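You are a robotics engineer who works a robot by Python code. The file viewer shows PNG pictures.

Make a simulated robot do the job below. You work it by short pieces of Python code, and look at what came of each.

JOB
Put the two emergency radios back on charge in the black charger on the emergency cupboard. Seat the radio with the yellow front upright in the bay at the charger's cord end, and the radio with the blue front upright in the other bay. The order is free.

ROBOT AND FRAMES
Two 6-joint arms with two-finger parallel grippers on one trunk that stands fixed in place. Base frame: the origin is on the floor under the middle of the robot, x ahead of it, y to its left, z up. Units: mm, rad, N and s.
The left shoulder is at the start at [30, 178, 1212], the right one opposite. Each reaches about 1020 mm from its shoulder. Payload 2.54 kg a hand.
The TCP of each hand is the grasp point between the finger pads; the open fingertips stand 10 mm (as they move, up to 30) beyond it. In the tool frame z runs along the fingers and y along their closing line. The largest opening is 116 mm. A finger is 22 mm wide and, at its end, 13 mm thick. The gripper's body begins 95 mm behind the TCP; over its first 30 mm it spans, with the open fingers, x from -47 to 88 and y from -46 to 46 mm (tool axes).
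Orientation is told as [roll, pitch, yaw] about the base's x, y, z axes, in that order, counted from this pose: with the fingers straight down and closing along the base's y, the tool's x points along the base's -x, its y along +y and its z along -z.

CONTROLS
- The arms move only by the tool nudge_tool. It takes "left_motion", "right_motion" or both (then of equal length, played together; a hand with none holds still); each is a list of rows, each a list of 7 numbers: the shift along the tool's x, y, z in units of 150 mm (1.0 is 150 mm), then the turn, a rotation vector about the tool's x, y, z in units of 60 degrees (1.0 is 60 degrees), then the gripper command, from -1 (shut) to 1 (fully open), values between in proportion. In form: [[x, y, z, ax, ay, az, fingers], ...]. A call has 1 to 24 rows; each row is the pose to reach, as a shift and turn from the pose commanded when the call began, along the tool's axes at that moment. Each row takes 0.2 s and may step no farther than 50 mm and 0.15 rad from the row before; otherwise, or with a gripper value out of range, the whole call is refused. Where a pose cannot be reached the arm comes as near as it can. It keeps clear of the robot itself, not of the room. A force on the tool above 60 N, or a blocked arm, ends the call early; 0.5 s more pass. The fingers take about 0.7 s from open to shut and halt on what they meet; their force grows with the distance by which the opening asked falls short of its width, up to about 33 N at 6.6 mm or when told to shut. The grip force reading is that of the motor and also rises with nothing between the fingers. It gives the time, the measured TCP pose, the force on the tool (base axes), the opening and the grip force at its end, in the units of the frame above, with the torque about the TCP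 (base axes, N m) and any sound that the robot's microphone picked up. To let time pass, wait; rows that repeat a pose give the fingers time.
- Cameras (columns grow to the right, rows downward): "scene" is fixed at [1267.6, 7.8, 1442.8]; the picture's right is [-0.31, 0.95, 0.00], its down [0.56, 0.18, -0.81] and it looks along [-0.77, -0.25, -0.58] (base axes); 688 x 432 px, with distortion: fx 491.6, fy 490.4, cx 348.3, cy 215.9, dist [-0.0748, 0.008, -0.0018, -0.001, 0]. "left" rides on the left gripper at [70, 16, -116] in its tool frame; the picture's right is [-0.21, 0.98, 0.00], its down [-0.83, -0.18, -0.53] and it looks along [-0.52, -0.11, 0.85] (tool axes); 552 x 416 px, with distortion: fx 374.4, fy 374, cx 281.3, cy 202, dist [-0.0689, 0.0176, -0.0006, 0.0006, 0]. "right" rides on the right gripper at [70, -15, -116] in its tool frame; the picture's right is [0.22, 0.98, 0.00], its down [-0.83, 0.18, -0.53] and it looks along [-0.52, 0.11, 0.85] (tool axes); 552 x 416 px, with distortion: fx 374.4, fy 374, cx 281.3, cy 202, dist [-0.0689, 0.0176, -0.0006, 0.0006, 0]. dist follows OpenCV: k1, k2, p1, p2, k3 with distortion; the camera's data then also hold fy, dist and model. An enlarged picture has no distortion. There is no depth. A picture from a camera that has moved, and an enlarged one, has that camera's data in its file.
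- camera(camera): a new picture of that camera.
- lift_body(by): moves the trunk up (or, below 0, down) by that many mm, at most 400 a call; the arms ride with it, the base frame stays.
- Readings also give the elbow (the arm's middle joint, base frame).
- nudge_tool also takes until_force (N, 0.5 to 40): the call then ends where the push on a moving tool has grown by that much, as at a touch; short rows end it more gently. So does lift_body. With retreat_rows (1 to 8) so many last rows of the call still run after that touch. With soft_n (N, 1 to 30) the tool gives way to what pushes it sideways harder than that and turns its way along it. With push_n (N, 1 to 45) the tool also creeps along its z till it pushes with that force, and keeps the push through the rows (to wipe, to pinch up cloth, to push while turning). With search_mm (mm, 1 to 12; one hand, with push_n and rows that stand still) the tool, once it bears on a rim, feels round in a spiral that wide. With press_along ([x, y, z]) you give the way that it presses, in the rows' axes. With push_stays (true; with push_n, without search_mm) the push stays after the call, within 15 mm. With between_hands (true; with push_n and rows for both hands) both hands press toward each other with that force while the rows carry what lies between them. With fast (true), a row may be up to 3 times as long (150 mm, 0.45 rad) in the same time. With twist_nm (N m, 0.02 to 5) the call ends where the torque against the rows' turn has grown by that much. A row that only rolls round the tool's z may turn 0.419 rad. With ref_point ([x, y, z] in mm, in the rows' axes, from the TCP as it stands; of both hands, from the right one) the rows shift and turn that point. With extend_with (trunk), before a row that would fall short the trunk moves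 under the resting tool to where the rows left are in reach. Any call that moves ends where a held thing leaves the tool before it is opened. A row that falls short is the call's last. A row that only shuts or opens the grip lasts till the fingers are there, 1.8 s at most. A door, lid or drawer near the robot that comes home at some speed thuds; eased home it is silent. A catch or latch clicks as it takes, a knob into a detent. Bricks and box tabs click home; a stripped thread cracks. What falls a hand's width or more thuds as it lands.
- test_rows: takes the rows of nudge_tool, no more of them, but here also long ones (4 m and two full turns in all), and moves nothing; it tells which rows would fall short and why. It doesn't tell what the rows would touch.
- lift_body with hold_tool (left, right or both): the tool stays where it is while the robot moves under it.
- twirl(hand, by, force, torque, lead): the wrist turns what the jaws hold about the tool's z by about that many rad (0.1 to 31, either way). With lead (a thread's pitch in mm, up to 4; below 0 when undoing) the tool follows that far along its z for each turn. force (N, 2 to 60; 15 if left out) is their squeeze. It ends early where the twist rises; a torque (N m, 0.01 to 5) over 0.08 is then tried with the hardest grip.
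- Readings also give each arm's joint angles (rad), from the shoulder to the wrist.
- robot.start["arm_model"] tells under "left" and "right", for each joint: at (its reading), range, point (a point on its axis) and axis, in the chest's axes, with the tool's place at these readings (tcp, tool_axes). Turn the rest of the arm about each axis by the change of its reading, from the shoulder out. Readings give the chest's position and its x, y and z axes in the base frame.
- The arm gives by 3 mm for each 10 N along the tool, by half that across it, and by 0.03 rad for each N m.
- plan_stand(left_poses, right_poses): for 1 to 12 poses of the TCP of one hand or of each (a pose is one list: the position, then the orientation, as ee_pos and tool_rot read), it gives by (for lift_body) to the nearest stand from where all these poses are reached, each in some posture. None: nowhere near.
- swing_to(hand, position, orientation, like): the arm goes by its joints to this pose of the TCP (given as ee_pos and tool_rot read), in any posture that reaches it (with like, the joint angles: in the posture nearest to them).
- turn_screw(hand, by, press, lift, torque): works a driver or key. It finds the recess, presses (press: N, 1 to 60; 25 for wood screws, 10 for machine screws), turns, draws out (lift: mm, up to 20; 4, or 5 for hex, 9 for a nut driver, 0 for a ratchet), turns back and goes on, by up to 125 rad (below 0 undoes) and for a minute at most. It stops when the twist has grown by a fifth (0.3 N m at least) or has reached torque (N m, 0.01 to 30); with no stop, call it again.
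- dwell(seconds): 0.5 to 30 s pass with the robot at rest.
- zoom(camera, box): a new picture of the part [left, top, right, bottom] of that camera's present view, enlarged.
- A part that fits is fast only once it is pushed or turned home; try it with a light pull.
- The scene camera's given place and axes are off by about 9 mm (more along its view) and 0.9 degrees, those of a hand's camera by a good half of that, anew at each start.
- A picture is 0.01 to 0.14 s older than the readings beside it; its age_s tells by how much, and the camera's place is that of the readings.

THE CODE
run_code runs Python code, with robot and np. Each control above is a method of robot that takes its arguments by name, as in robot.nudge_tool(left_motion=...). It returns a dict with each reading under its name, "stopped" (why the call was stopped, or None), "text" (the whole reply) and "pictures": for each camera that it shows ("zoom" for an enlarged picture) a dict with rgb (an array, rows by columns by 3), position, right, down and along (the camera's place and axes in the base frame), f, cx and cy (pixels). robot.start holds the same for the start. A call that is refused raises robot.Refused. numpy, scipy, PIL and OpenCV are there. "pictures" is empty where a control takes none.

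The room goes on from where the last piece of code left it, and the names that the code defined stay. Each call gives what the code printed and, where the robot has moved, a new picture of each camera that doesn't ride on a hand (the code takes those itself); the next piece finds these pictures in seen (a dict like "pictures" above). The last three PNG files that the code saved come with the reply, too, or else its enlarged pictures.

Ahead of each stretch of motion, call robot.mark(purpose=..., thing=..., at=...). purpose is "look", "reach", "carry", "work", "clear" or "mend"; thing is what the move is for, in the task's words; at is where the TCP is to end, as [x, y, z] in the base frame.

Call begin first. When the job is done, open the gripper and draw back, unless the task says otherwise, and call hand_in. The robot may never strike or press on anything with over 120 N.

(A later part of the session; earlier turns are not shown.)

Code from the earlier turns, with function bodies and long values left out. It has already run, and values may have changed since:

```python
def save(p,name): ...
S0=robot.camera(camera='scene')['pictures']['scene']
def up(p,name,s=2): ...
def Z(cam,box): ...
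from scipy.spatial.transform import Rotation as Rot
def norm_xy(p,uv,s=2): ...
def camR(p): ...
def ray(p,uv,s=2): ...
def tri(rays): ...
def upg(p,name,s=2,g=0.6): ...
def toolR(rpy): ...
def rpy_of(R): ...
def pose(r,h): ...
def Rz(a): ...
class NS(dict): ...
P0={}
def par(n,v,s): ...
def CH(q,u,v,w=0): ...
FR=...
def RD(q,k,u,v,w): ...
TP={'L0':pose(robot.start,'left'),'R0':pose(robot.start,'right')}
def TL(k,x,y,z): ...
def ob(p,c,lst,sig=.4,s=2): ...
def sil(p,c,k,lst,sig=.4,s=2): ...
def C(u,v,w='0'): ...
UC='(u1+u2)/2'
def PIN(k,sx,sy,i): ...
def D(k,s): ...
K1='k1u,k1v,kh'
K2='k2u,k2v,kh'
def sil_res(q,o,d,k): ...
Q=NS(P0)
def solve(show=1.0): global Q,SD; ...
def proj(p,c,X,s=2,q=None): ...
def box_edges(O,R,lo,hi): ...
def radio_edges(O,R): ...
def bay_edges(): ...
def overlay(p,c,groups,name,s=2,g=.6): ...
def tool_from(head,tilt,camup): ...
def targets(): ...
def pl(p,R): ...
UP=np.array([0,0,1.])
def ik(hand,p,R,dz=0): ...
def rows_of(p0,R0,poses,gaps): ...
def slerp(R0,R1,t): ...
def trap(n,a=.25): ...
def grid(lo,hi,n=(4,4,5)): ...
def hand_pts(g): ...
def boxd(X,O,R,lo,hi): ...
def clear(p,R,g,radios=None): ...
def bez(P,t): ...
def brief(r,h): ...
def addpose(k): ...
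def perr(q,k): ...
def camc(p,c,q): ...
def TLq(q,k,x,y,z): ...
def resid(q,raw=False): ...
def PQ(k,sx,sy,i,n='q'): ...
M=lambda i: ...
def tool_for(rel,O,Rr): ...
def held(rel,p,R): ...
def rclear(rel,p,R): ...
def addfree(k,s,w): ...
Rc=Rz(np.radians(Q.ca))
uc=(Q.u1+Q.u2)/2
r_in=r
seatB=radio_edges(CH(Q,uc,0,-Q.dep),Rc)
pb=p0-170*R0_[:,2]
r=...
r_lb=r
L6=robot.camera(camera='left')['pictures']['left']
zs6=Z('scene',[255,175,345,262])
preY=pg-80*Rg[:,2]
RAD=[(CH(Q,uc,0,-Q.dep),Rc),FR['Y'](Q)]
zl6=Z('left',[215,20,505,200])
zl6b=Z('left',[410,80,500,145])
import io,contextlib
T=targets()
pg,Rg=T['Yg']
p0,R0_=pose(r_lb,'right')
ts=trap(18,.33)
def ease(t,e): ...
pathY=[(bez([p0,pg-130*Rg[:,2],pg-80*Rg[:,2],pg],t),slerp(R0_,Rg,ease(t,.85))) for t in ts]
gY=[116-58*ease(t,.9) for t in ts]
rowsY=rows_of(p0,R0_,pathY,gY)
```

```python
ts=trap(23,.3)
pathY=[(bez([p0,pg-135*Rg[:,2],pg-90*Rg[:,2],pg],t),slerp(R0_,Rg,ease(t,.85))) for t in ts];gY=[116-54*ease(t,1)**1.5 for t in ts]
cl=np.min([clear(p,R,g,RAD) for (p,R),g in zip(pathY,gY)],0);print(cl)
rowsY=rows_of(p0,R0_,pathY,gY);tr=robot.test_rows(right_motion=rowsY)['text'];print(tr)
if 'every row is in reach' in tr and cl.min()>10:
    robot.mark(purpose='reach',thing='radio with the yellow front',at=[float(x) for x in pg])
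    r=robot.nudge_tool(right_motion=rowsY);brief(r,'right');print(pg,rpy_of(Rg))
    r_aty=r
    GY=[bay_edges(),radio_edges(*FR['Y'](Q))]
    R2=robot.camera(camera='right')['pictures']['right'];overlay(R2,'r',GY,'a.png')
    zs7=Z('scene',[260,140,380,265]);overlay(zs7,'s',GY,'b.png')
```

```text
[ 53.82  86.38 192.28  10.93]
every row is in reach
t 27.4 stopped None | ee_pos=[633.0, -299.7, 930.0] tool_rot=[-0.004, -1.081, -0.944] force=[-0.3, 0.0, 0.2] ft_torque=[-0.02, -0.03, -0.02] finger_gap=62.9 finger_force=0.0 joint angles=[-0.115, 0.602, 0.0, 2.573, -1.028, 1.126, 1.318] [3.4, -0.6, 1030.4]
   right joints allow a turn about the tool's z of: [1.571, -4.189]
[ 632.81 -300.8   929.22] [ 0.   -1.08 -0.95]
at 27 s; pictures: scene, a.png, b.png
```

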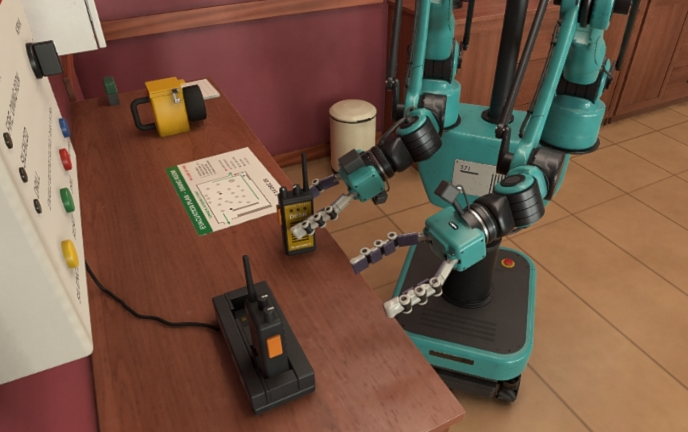

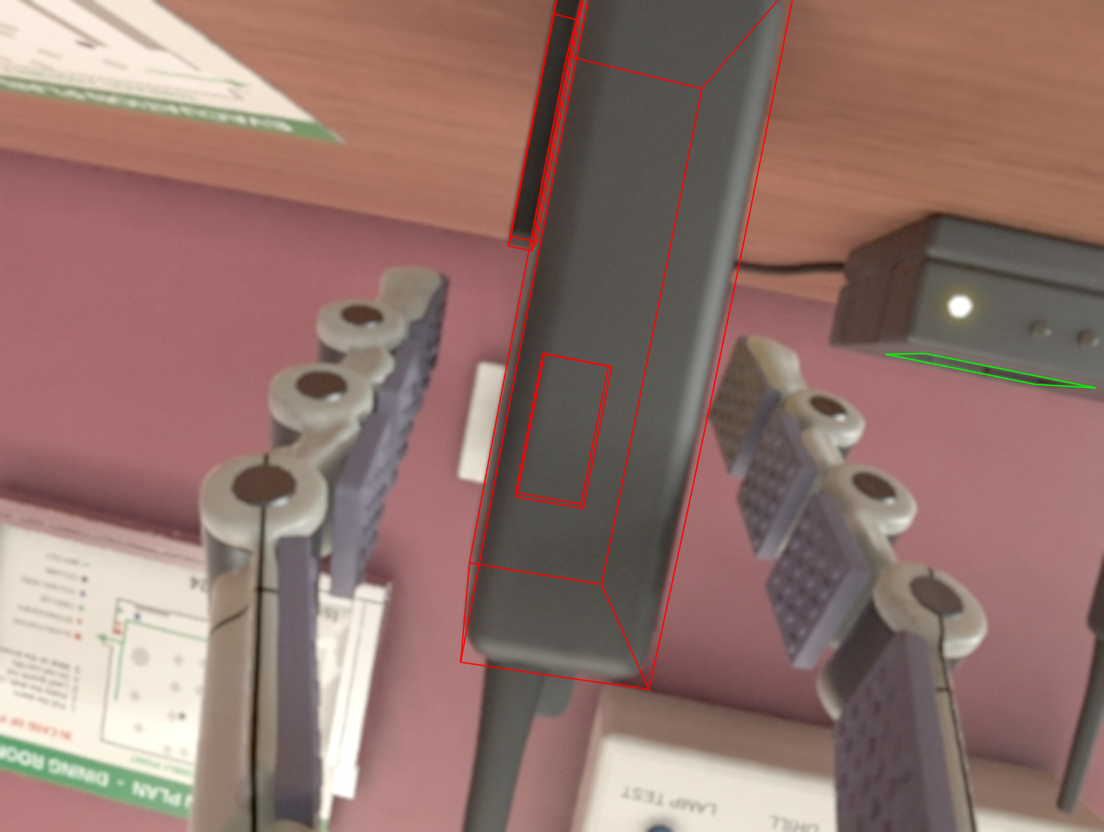

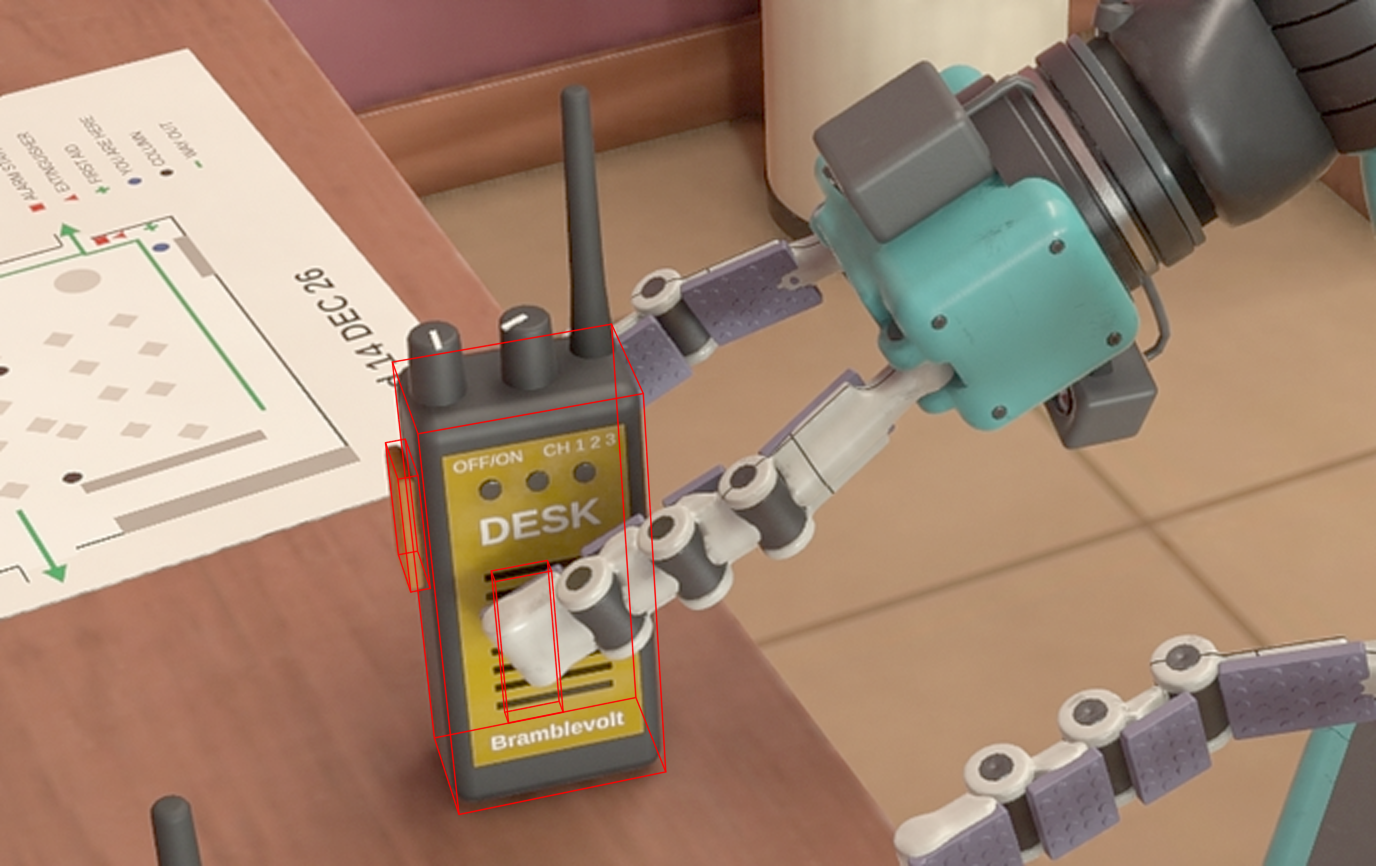

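```python
r=robot.nudge_tool(right_motion=[[0,0,0,0,0,0,-1]]);brief(r,'right')
r_gry=r
R3=robot.camera(camera='right')['pictures']['right'];overlay(R3,'r',GY,'a.png')
zs8=Z('scene',[260,140,380,265]);overlay(zs8,'s',GY,'b.png')
pa,Ra=pose(r_aty,'right');p0,R0_=pose(r_gry,'right');pa=(pa+p0+pg)/3;Ra=slerp(Ra,R0_,.5);p0,R0_=pa,Ra
O,Rr=FR['Y'](Q);relY=(Ra.T@(O-pa),Ra.T@Rr);print(relY)
p1,R1_=tool_for(relY,CH(Q,-uc,0,12),Rc);pseat=tool_for(relY,CH(Q,-uc,0,-Q.dep),Rc)[0]
ts=trap(20,.3)
def sm(t):
    x=np.clip((t-.02)/.95,0,1);return x
path=[(bez([p0,p0+95*UP,p1+45*UP,p1],t),slerp(R0_,R1_,sm(t))) for t in ts]
for x in path: print(x[0],round(rclear(relY,*x),1),clear(*x,34,RAD[:1]),Rc.T@(x[0]-245*x[1][:,2]-CH(Q,0,0)),ik('right',*x,-180))
rows=rows_of(p0,R0_,path,[0]*len(path))
print(robot.test_rows(right_motion=rows)['text'],max(Rot.from_matrix(a[1].T@b[1]).magnitude() for a,b in zip(path,path[1:])))
```

```text
t 28.5 stopped None | ee_pos=[632.8, -299.8, 930.1] tool_rot=[-0.006, -1.082, -0.943] force=[-1.0, 0.6, 0.4] ft_torque=[0.0, -0.01, -0.03] finger_gap=33.6 finger_force=32.7 joint angles=[-0.113, 0.6, 0.0, 2.573, -1.026, 1.124, 1.314] [3.4, -0.6, 1030.4]
   right joints allow a turn about the tool's z of: [1.571, -4.189]
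(array([64.67, -0.25, 45.04]), array([[-0.47, -0.  , -0.88],
       [ 0.  ,  1.  , -0.  ],
       [ 0.88, -0.  , -0.47]]))
[ 632.89 -300.1   931.46] 104.6 [ 55.16  95.63 204.79] [-158.33  362.25  151.24] [ -0.11   0.61   2.57  -1.02   1.13   1.31 380.25]
[ 633.2  -300.12  936.41] 104.1 [ 60.11  97.12 204.37] [-159.6   362.26  156.19] [ -0.11   0.6    2.56  -1.02   1.12   1.31 379.47]
[ 634.53 -300.18  944.28] 101.5 [ 67.98  98.75 202.23] [-170.34  362.79  164.06] [ -0.1    0.56   2.55  -1.     1.06   1.27 371.31]
[ 637.96 -300.36  954.52] 96.5 [ 78.22 100.6  198.02] [-184.41  361.29  174.3 ] [ -0.08   0.52   2.54  -0.97   0.98   1.2  362.45]
[ 644.83 -300.71  966.39] 87.9 [ 90.09 101.26 190.74] [-200.89  355.72  186.16] [ -0.04   0.47   2.52  -0.91   0.87   1.11 355.34]
[ 656.46 -301.3   978.94] 75.1 [100.6  101.11 179.45] [-218.63  343.71  198.72] [  0.     0.43   2.49  -0.81   0.75   0.96 352.91]
[ 672.49 -302.11  990.26] 60.5 [106.58 100.34 164.81] [-235.08  324.69  210.04] [  0.06   0.41   2.45  -0.64   0.62   0.74 357.64]
[ 691.13 -303.06  999.19] 47.5 [114.69  98.3  148.5 ] [-248.61  300.27  218.97] [  0.12   0.41   2.41  -0.38   0.53   0.44 369.37]
[ 711.52 -304.1  1005.81] 38.8 [121.2   94.98 131.34] [-259.38  271.25  225.58] [  0.17   0.43   2.36  -0.06   0.49   0.07 387.27]
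[ 732.79 -305.18 1010.2 ] 36.6 [125.54  93.63 114.1 ] [-267.56  238.52  229.98] [  0.22   0.47   2.32   0.27   0.51  -0.31 410.39]
[ 754.05 -306.26 1012.44] 38.7 [127.79  92.62  97.6 ] [-273.34  203.03  232.22] [  0.27   0.53   2.27   0.54   0.58  -0.62 437.69]
[ 774.44 -307.3  1012.63] 38.9 [127.98  92.41  82.59] [-276.99  165.75  232.41] [  0.31   0.59   2.22   0.73   0.68  -0.86 468.06]
[ 793.09 -308.25 1010.85] 37.1 [126.19  90.58  69.87] [-278.8   127.7   230.63] [  0.34   0.67   2.16   0.85   0.8   -1.03 500.33]
[ 809.11 -309.07 1007.17] 33.4 [122.51  86.89  59.7 ] [-279.1    89.95  226.95] [  0.37   0.76   2.1    0.94   0.92  -1.15 533.28]
[ 820.75 -309.66 1002.21] 28.4 [117.55  81.91  53.16] [-278.4    56.53  221.98] [  0.39   0.85   2.04   0.99   1.03  -1.25 563.03]
[ 827.61 -310.01  997.06] 23.3 [112.41  76.76  50.41] [-277.39   30.64  216.84] [  0.4    0.93   1.99   1.02   1.13  -1.32 586.34]
[ 831.05 -310.18  992.41] 18.6 [107.76  72.11  49.18] [-276.46   11.74  212.19] [  0.41   0.99   1.95   1.04   1.2   -1.36 603.46]
[ 832.37 -310.25  988.75] 15.0 [104.09  68.45  49.  ] [-275.81    1.47  208.53] [  0.41   1.02   1.92   1.05   1.24  -1.39 612.74]
[ 832.68 -310.26  986.42] 12.6 [101.77  66.12  48.78] [-275.6     1.24  206.2 ] [  0.41   1.03   1.93   1.05   1.24  -1.39 612.76]
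[ 832.7  -310.27  985.62] 11.8 [100.97  65.32  48.77] [-275.58    1.22  205.4 ] [  0.41   1.03   1.93   1.05   1.24  -1.39 612.69]
every row is in reach 0.1301202902626144
at 29 s; pictures: scene, a.png, b.png
```

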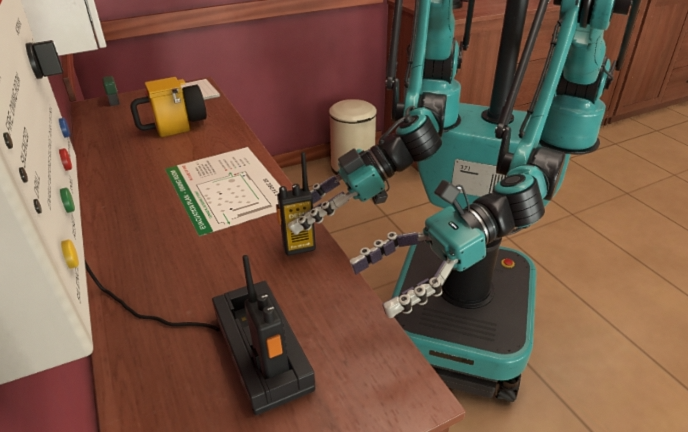

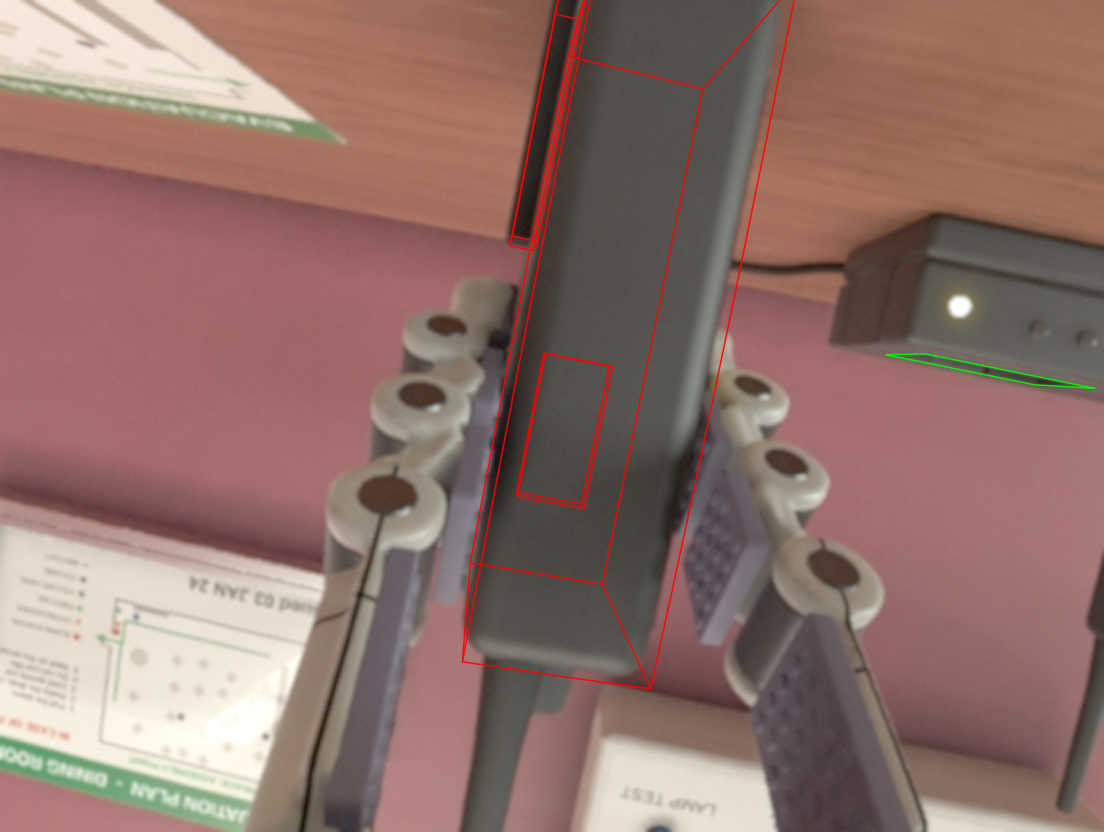

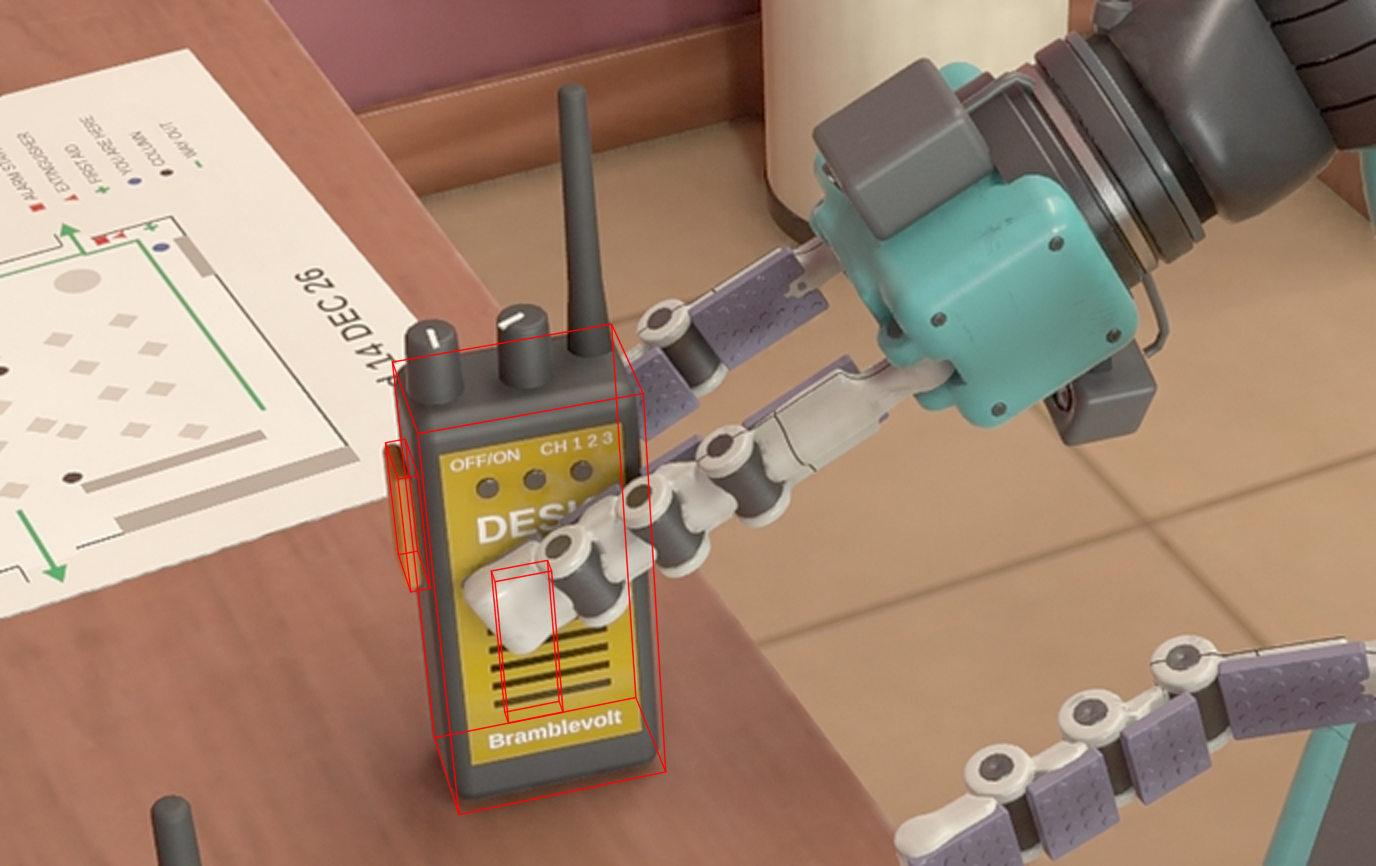

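```python
def rayc(p,c,uv,s=2):
    o,R=camc(p,c,Q);d=R@np.array([*norm_xy(p,uv,s),1]);return o,d/np.linalg.norm(d)
toC=lambda X:Rc.T@(X-CH(Q,0,0))
X,e=tri([rayc(S0,'s',(128,254)),rayc(R3,'r',(662,842))]);print('blue button',X,toC(X),e)
X,e=tri([rayc(S0,'s',(212,95)),rayc(R2,'r',(390,585))]);print('box',X,toC(X),e)
o,d=rayc(S0,'s',(195,820));print('back edge',toC(o+d*(Q.zt-o[2])/d[2]))
o,d=rayc(S0,'s',(410,235));print('torch',toC(o+d*(Q.zt+20-o[2])/d[2]))
```

```text
blue button [ 915.84 -449.32 1213.11] [ -98.81 -156.67  317.74] [1.1, 1.1]
box [ 736.66 -578.93 1154.74] [-317.16 -121.72  259.37] [81.2, 81.2]
back edge [  -3.34 -236.53  -43.85]
torch [-813.08  108.49  -23.85]
at 29 s; pictures: none, as the robot has not moved
```

```python
robot.mark(purpose='carry',thing='radio with the yellow front',at=[float(x) for x in pseat])
r=robot.nudge_tool(right_motion=rows);brief(r,'right');print(p1,rpy_of(R1_))
r_aby=r
G2=[bay_edges(),radio_edges(*held(relY,*pose(r,'right')))]
O,Rr=held(relY,*pose(r,'right'));print(Rc.T@(O-CH(Q,-uc,0,0)),np.degrees(Rot.from_matrix(Rc.T@Rr).as_rotvec()))
zl9=Z('left',[320,0,500,130]);overlay(zl9,'l',G2,'a.png')
zs9=Z('scene',[190,215,310,335]);overlay(zs9,'s',G2,'b.png')
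R4=robot.camera(camera='right')['pictures']['right'];overlay(R4,'r',G2+[seatB],'c.png')
```

```text
t 33.3 stopped None | ee_pos=[831.8, -311.1, 986.0] tool_rot=[-0.005, -1.082, 0.785] force=[0.0, -0.1, -1.8] ft_torque=[-0.01, 0.01, 0.04] finger_gap=33.6 finger_force=32.6 joint angles=[0.415, 1.004, 0.0, 1.932, 1.054, 1.241, -1.395] [3.8, -0.8, 1031.3]
   right joints allow a turn about the tool's z of: [4.363, -1.571]
[ 832.7  -310.27  985.62] [-0.   -1.08  0.79]
[-1.19  0.03 12.38] [ 0.   -0.03 -0.12]
at 33 s; pictures: scene, a.png, b.png, c.png
```

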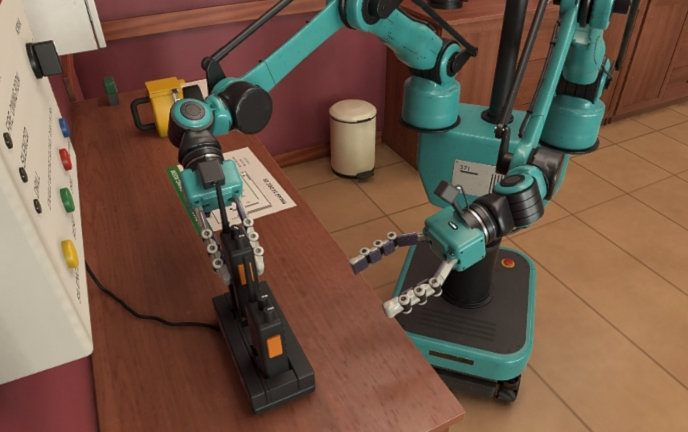

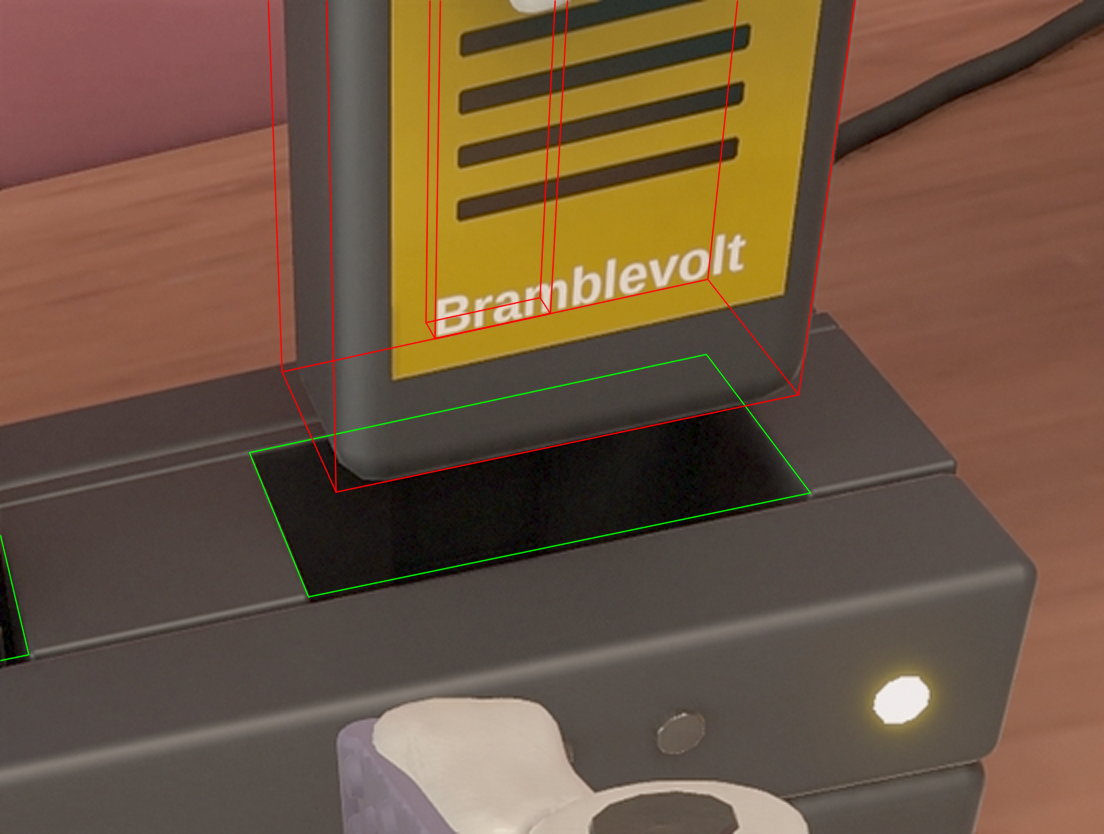

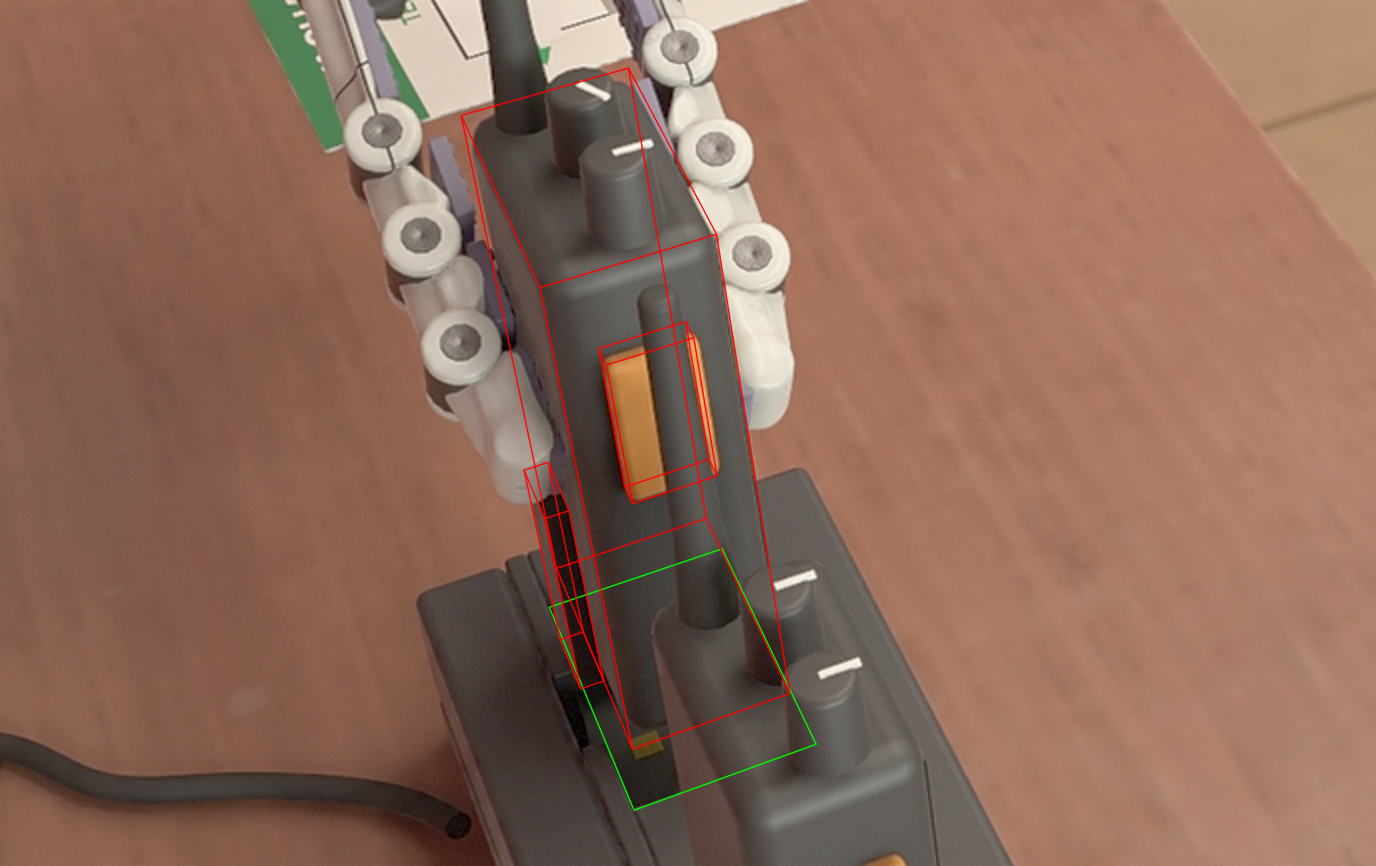

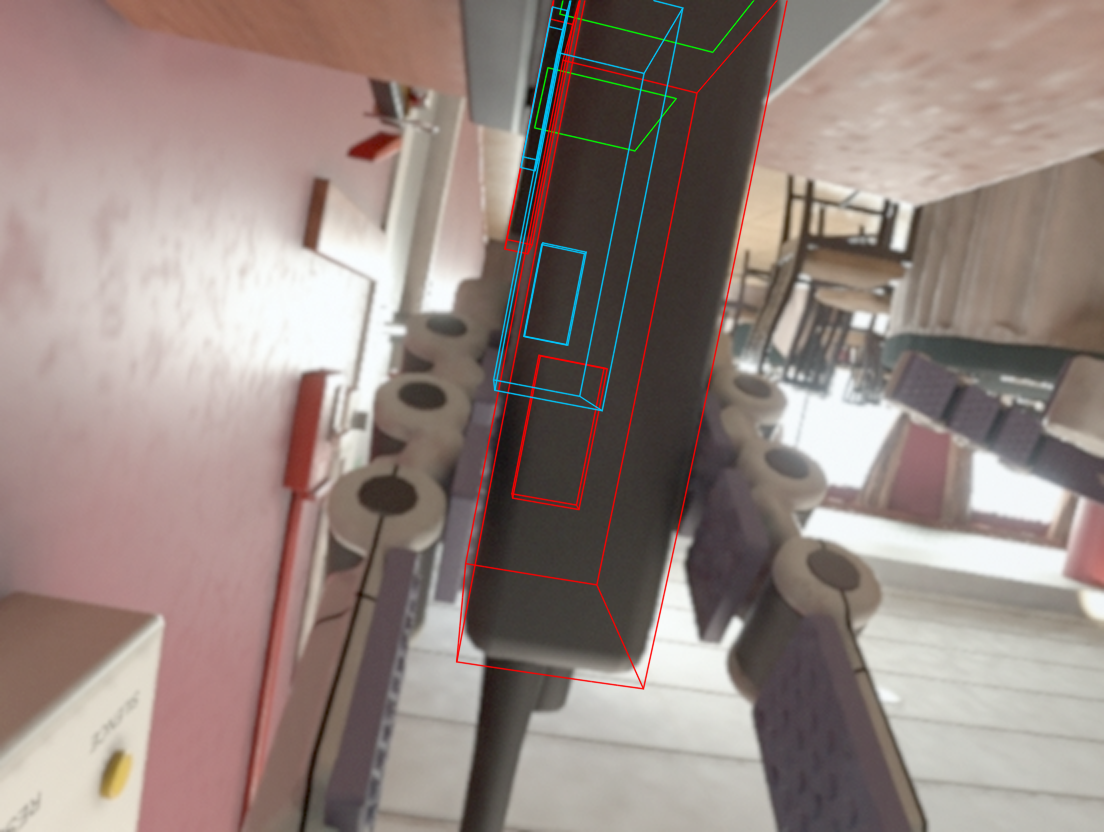

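```python
TP['L9']=pose(r_aby,'left');addpose('L9');zl9['_k']='L9'
addfree('Y4',-1,12)
ob(zl9,'l',[(C('-u1','-hv'),(250,453)),(C('-u1','hv'),(309,597)),(C('-u2','hv'),(813,494)),(C('-u3','hv'),(958,464)),(C(f'-{UC}-clu','clv','clw'),(683,735)),(D('Y4','lw,T/2,l0'),(392,381)),(D('Y4','-lw,T/2,l0'),(784,294))])
sil(zl9,'l','Y4',[(285,20),(295,340),(851,20),(815,300),(560,441)])
ob(zs9,'s',[(D('Y4',K1),(615,155)),(D('Y4',K2),(581,86)),(D('Y4','W/2+pt,-pw,p0'),(633,502)),(D('Y4','W/2+pt,pw,p0'),(721,474))],.5)
sil(zs9,'s','Y4',[(474,150),(755,470)])
for n in P0: Q.setdefault(n,P0[n])
with contextlib.redirect_stdout(io.StringIO()): solve()
print({k:(round(float(Q[k]),2),round(float(SD[k]),2)) for k in Q if k.startswith('Y4')})
if abs(Q.Y4u)<3 and abs(Q.Y4v)<3 and max(abs(Q.Y4a),abs(Q.Y4b),abs(Q.Y4c))<1.2:
    p0,R0_=pose(r_aby,'right');cor=Rc@np.array([-Q.Y4u,-Q.Y4v+.2,0]);dd=Q.Y4w+Q.dep
    ds=[5,10,15,20,25,30,dd-5,dd-2,dd,dd+1.7,dd+3.4]
    path=[(p0+cor-d*UP,R0_) for d in ds]
    robot.mark(purpose='carry',thing='radio with the yellow front',at=[float(x) for x in p0+cor-dd*UP])
    r=robot.nudge_tool(right_motion=rows_of(p0,R0_,path,[0]*len(path)),until_force=5);brief(r,'right')
    r_iny=r;print(dd,Rc.T@(pose(r,'right')[0]-p0))
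    seatY=radio_edges(CH(Q,-uc,0,-Q.dep),Rc)
    zl10=Z('left',[215,0,505,200]);overlay(zl10,'l',[seatY],'a.png',g=.8)
    zs10=Z('scene',[190,225,310,345]);overlay(zs10,'s',[bay_edges(),seatY],'b.png')
```

```text
{'Y4u': (-2.26, 0.33), 'Y4v': (1.33, 0.74), 'Y4w': (12.05, 0.45), 'Y4a': (0.31, 0.41), 'Y4b': (0.35, 0.29), 'Y4c': (-0.18, 0.56)}
t 36.2 stopped stopped in row 11 (right hand): the force on the tool changed by as much as was asked; the commanded pose now lies on the row's line, as far along as the tool got | ee_pos=[832.9, -309.4, 947.2] tool_rot=[-0.005, -1.083, 0.788] force=[1.3, 0.7, 1.6] ft_torque=[0.02, -0.07, 0.0] finger_gap=33.6 finger_force=33.0 joint angles=[0.412, 1.063, 0.0, 2.007, 1.056, 1.237, -1.395] [3.6, -0.5, 1031.3]
   right joints allow a turn about the tool's z of: [4.363, -1.571]
   stopped in row 11 (right hand): the force on the tool changed by as much as was asked; the commanded pose now lies on the row's line, as far along as the tool got
40.041470638746844 [  1.98   0.43 -38.8 ]
at 36 s; pictures: scene, a.png, b.png
```

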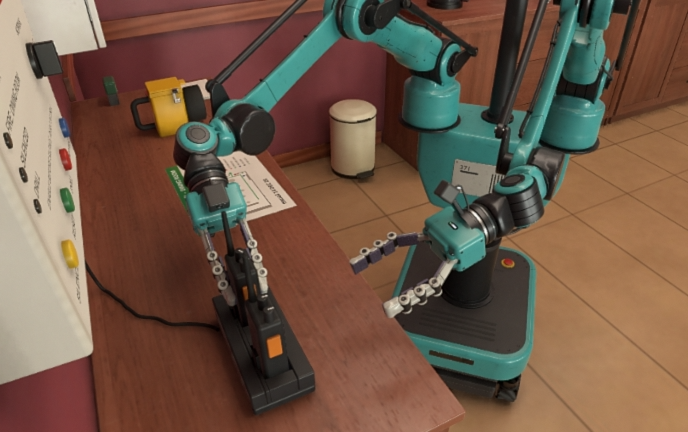

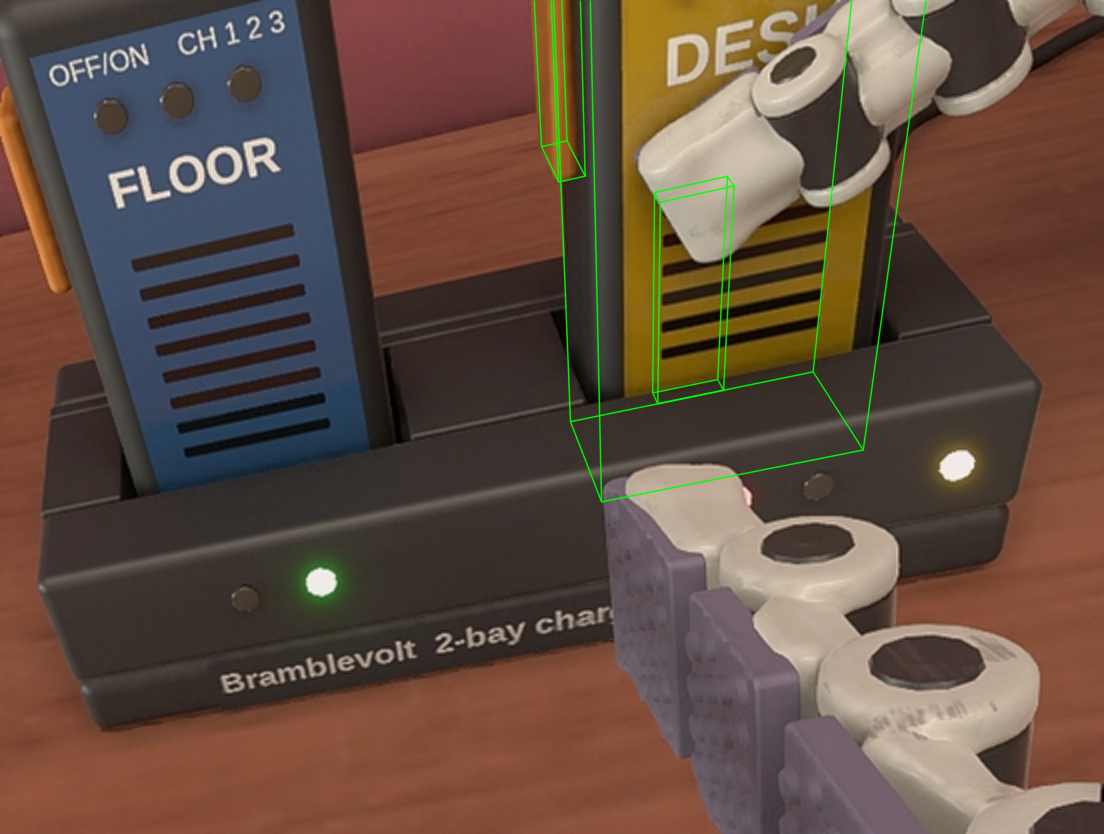

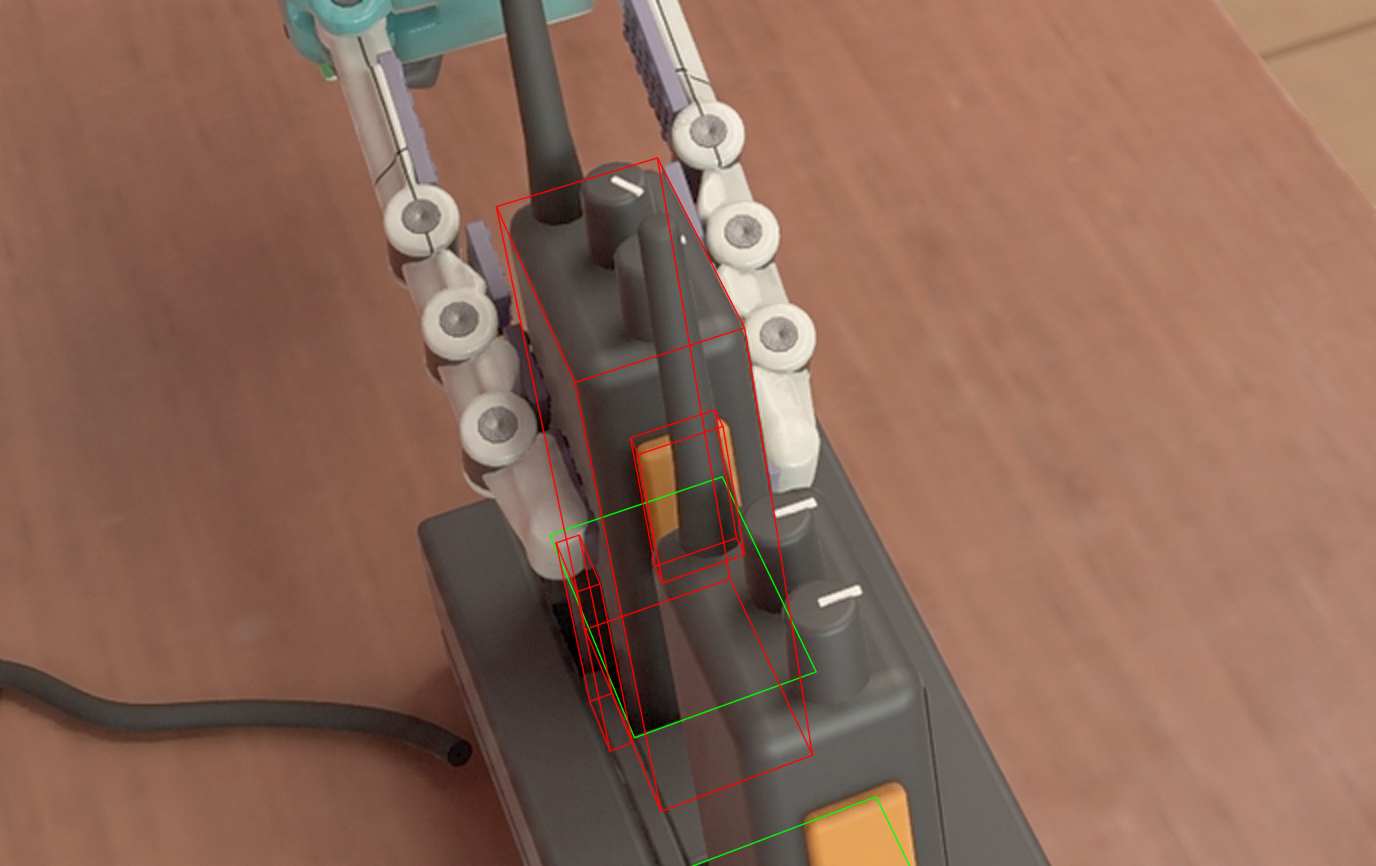

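```python
for uv in[(212,95),(120,108),(185,0)]:
    o,d=rayc(S0,'s',uv);print(uv,[toC(o+d*s).round() for s in(600,800,1000,1200)])
o,d=rayc(R2,'r',(390,585));print([toC(o+d*s).round() for s in(400,500,600)])
p0,R0_=pose(r_iny,'right');pb=p0-135*R0_[:,2]+25*Rc[:,1]
ts=trap(9,.35);pathb=[(bez([p0,p0-60*R0_[:,2],p0-110*R0_[:,2],pb],t),R0_) for t in ts]
RAD2=[(CH(Q,uc,0,-Q.dep),Rc),(CH(Q,-uc,0,-Q.dep),Rc)]
for x in pathb:print(toC(x[0]-245*R0_[:,2]),clear(*x,66,RAD2))
rowsb=rows_of(p0,R0_,pathb,[66]*9);print(robot.test_rows(right_motion=rowsb)['text'])
```

```text
(212, 95) [array([-102.,  -90.,  395.]), array([-295.,  -91.,  343.]), array([-488.,  -91.,  291.]), array([-681.,  -91.,  238.])]
(120, 108) [array([-101., -136.,  397.]), array([-293., -151.,  345.]), array([-486., -167.,  293.]), array([-678., -182.,  241.])]
(185, 0) [array([-113.,  -91.,  442.]), array([-310.,  -91.,  405.]), array([-506.,  -92.,  369.]), array([-703.,  -92.,  332.])]
[array([-279.,  -75.,  158.]), array([-301., -166.,  192.]), array([-322., -258.,  225.])]
[-279.25    1.45  168.98] [64.67 30.31 56.54 14.4 ]
[-291.89    1.51  175.68] [71.37 37.02 68.76 15.42]
[-312.02    1.9   186.36] [82.05 47.7  88.42 15.1 ]
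[-335.38    3.37  198.75] [ 94.44  60.1  111.32  17.23]
[-356.31    6.66  209.86] [105.55  74.24 131.82  33.13]
[-374.28   12.49  219.39] [115.08  89.66 149.45  49.64]
[-386.26   19.44  225.75] [121.44 101.09 161.36  61.42]
[-392.37   24.76  228.99] [124.68 107.03 167.47  67.53]
[-394.21   26.75  229.97] [125.66 108.85 169.32  69.37]
every row is in reach
at 36 s; pictures: scene
```

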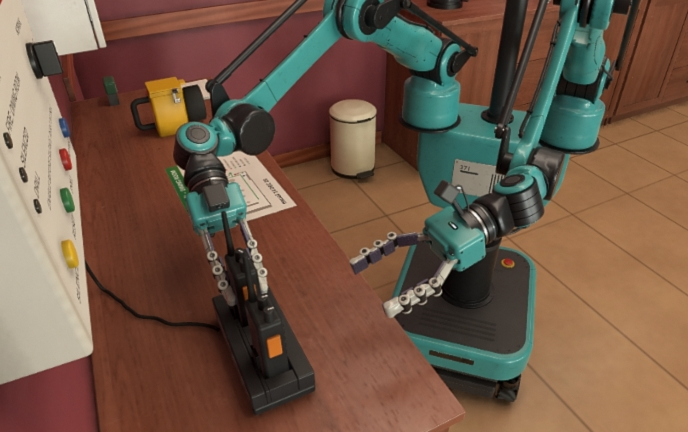

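```python
robot.mark(purpose='clear',thing='radio with the yellow front',at=[float(x) for x in pb])
r=robot.nudge_tool(right_motion=rows_of(p0,R0_,[(p0,R0_)],[70]));brief(r,'right')
if r['right_finger_gap']>58:
    r=robot.nudge_tool(right_motion=rows_of(p0,R0_,pathb,[70,70,76,84,84,84,84,84,84]));brief(r,'right')
zl11=Z('left',[215,0,505,200]);upg(zl11,'a.png',g=.8)
zs11=Z('scene',[180,205,340,425]);overlay(zs11,'s',[bay_edges(),seatY,seatB],'b.png')
R5=robot.camera(camera='right')['pictures']['right'];upg(R5,'c.png')
```

```text
t 36.9 stopped None | ee_pos=[833.7, -309.1, 947.6] tool_rot=[-0.002, -1.084, 0.786] force=[0.9, -0.7, 0.2] ft_torque=[-0.02, -0.01, -0.05] finger_gap=70.1 finger_force=0.0 joint angles=[0.412, 1.065, 0.0, 2.005, 1.056, 1.239, -1.393] [3.6, -0.6, 1031.3]
   right joints allow a turn about the tool's z of: [4.363, -1.571]
t 39.1 stopped None | ee_pos=[731.2, -376.9, 1010.1] tool_rot=[0.0, -1.083, 0.784] force=[0.2, 0.3, -0.1] ft_torque=[-0.04, -0.01, 0.02] finger_gap=83.9 finger_force=0.0 joint angles=[0.571, 0.806, 0.0, 2.04, 1.075, 1.375, -1.471] [4.2, -1.7, 1031.2]
   right joints allow a turn about the tool's z of: [4.363, -1.396]
at 39 s; pictures: scene, a.png, b.png, c.png
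```

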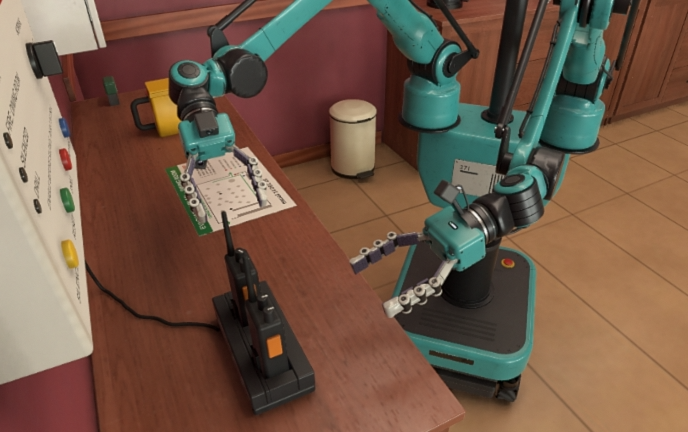

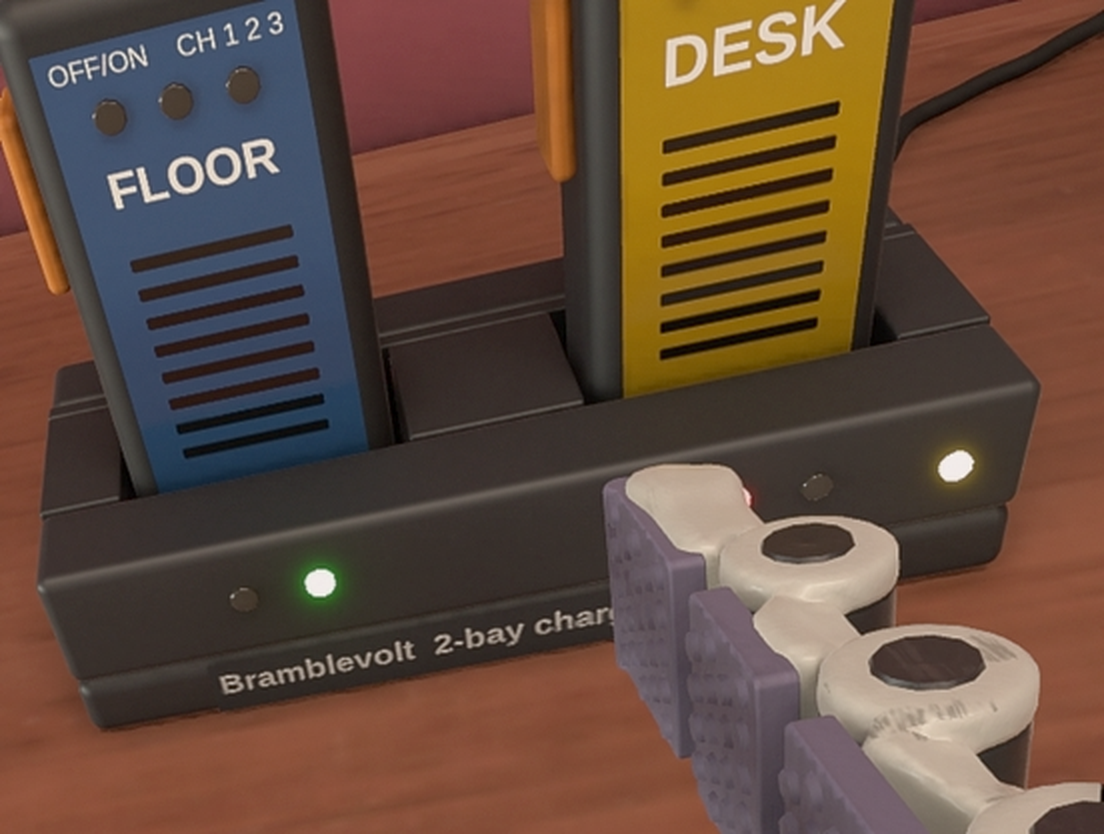

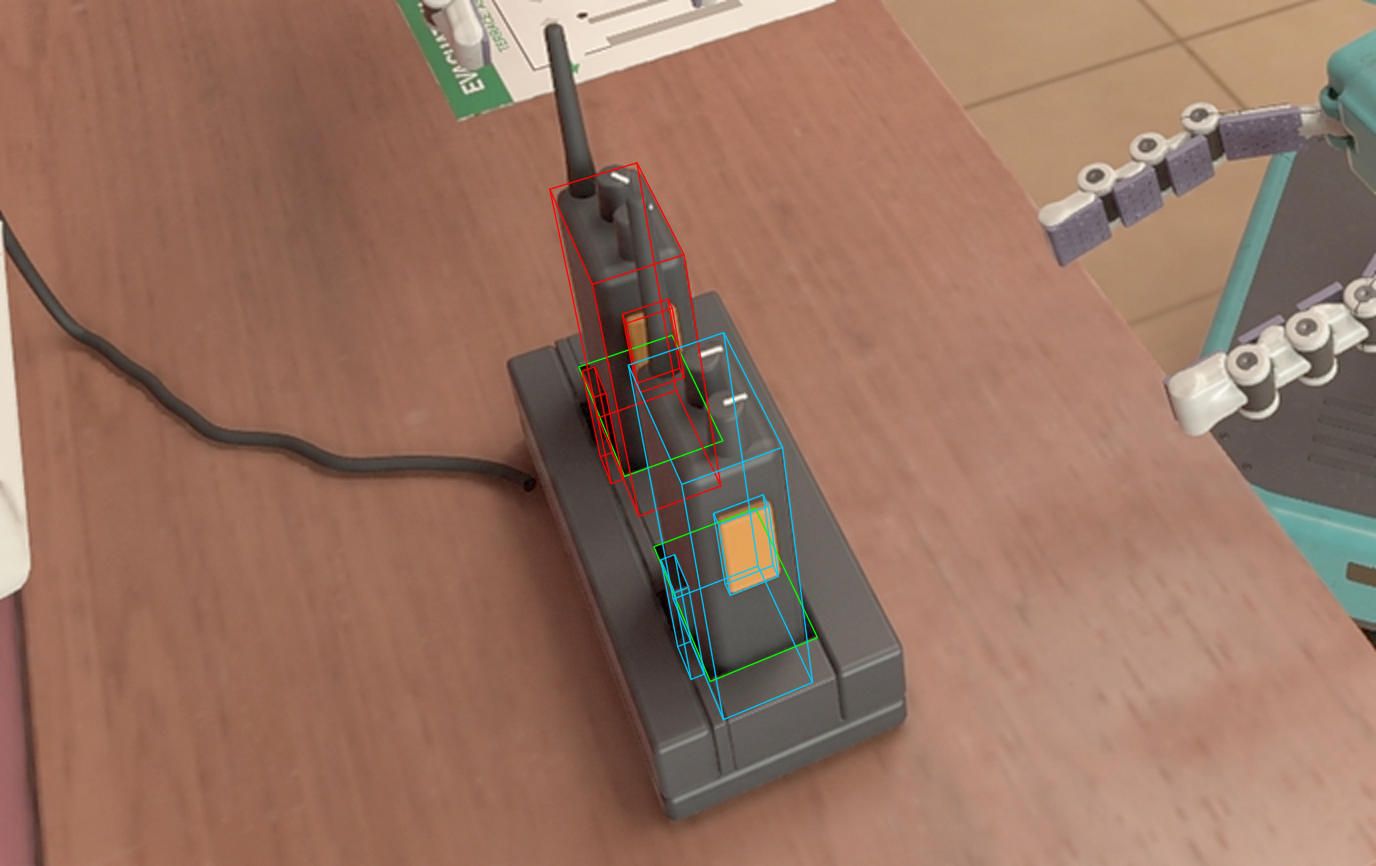

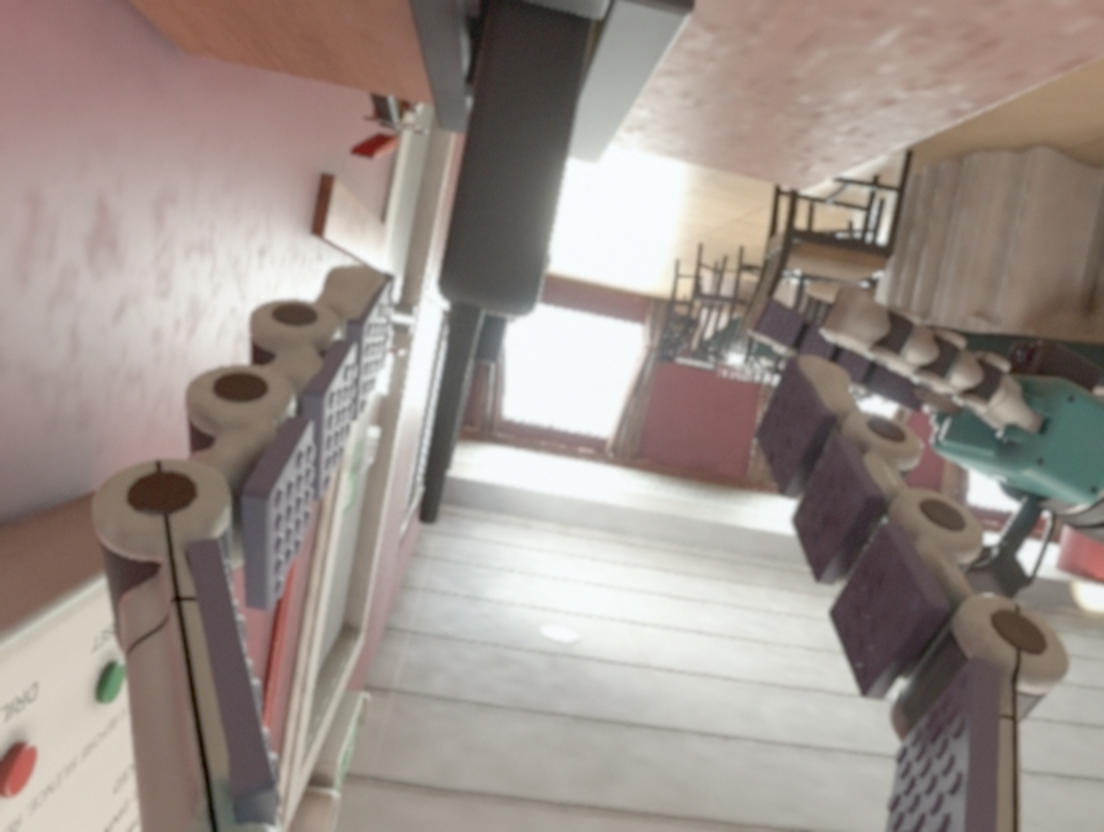

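Request:
hand_in()

```text
Handed in.
```

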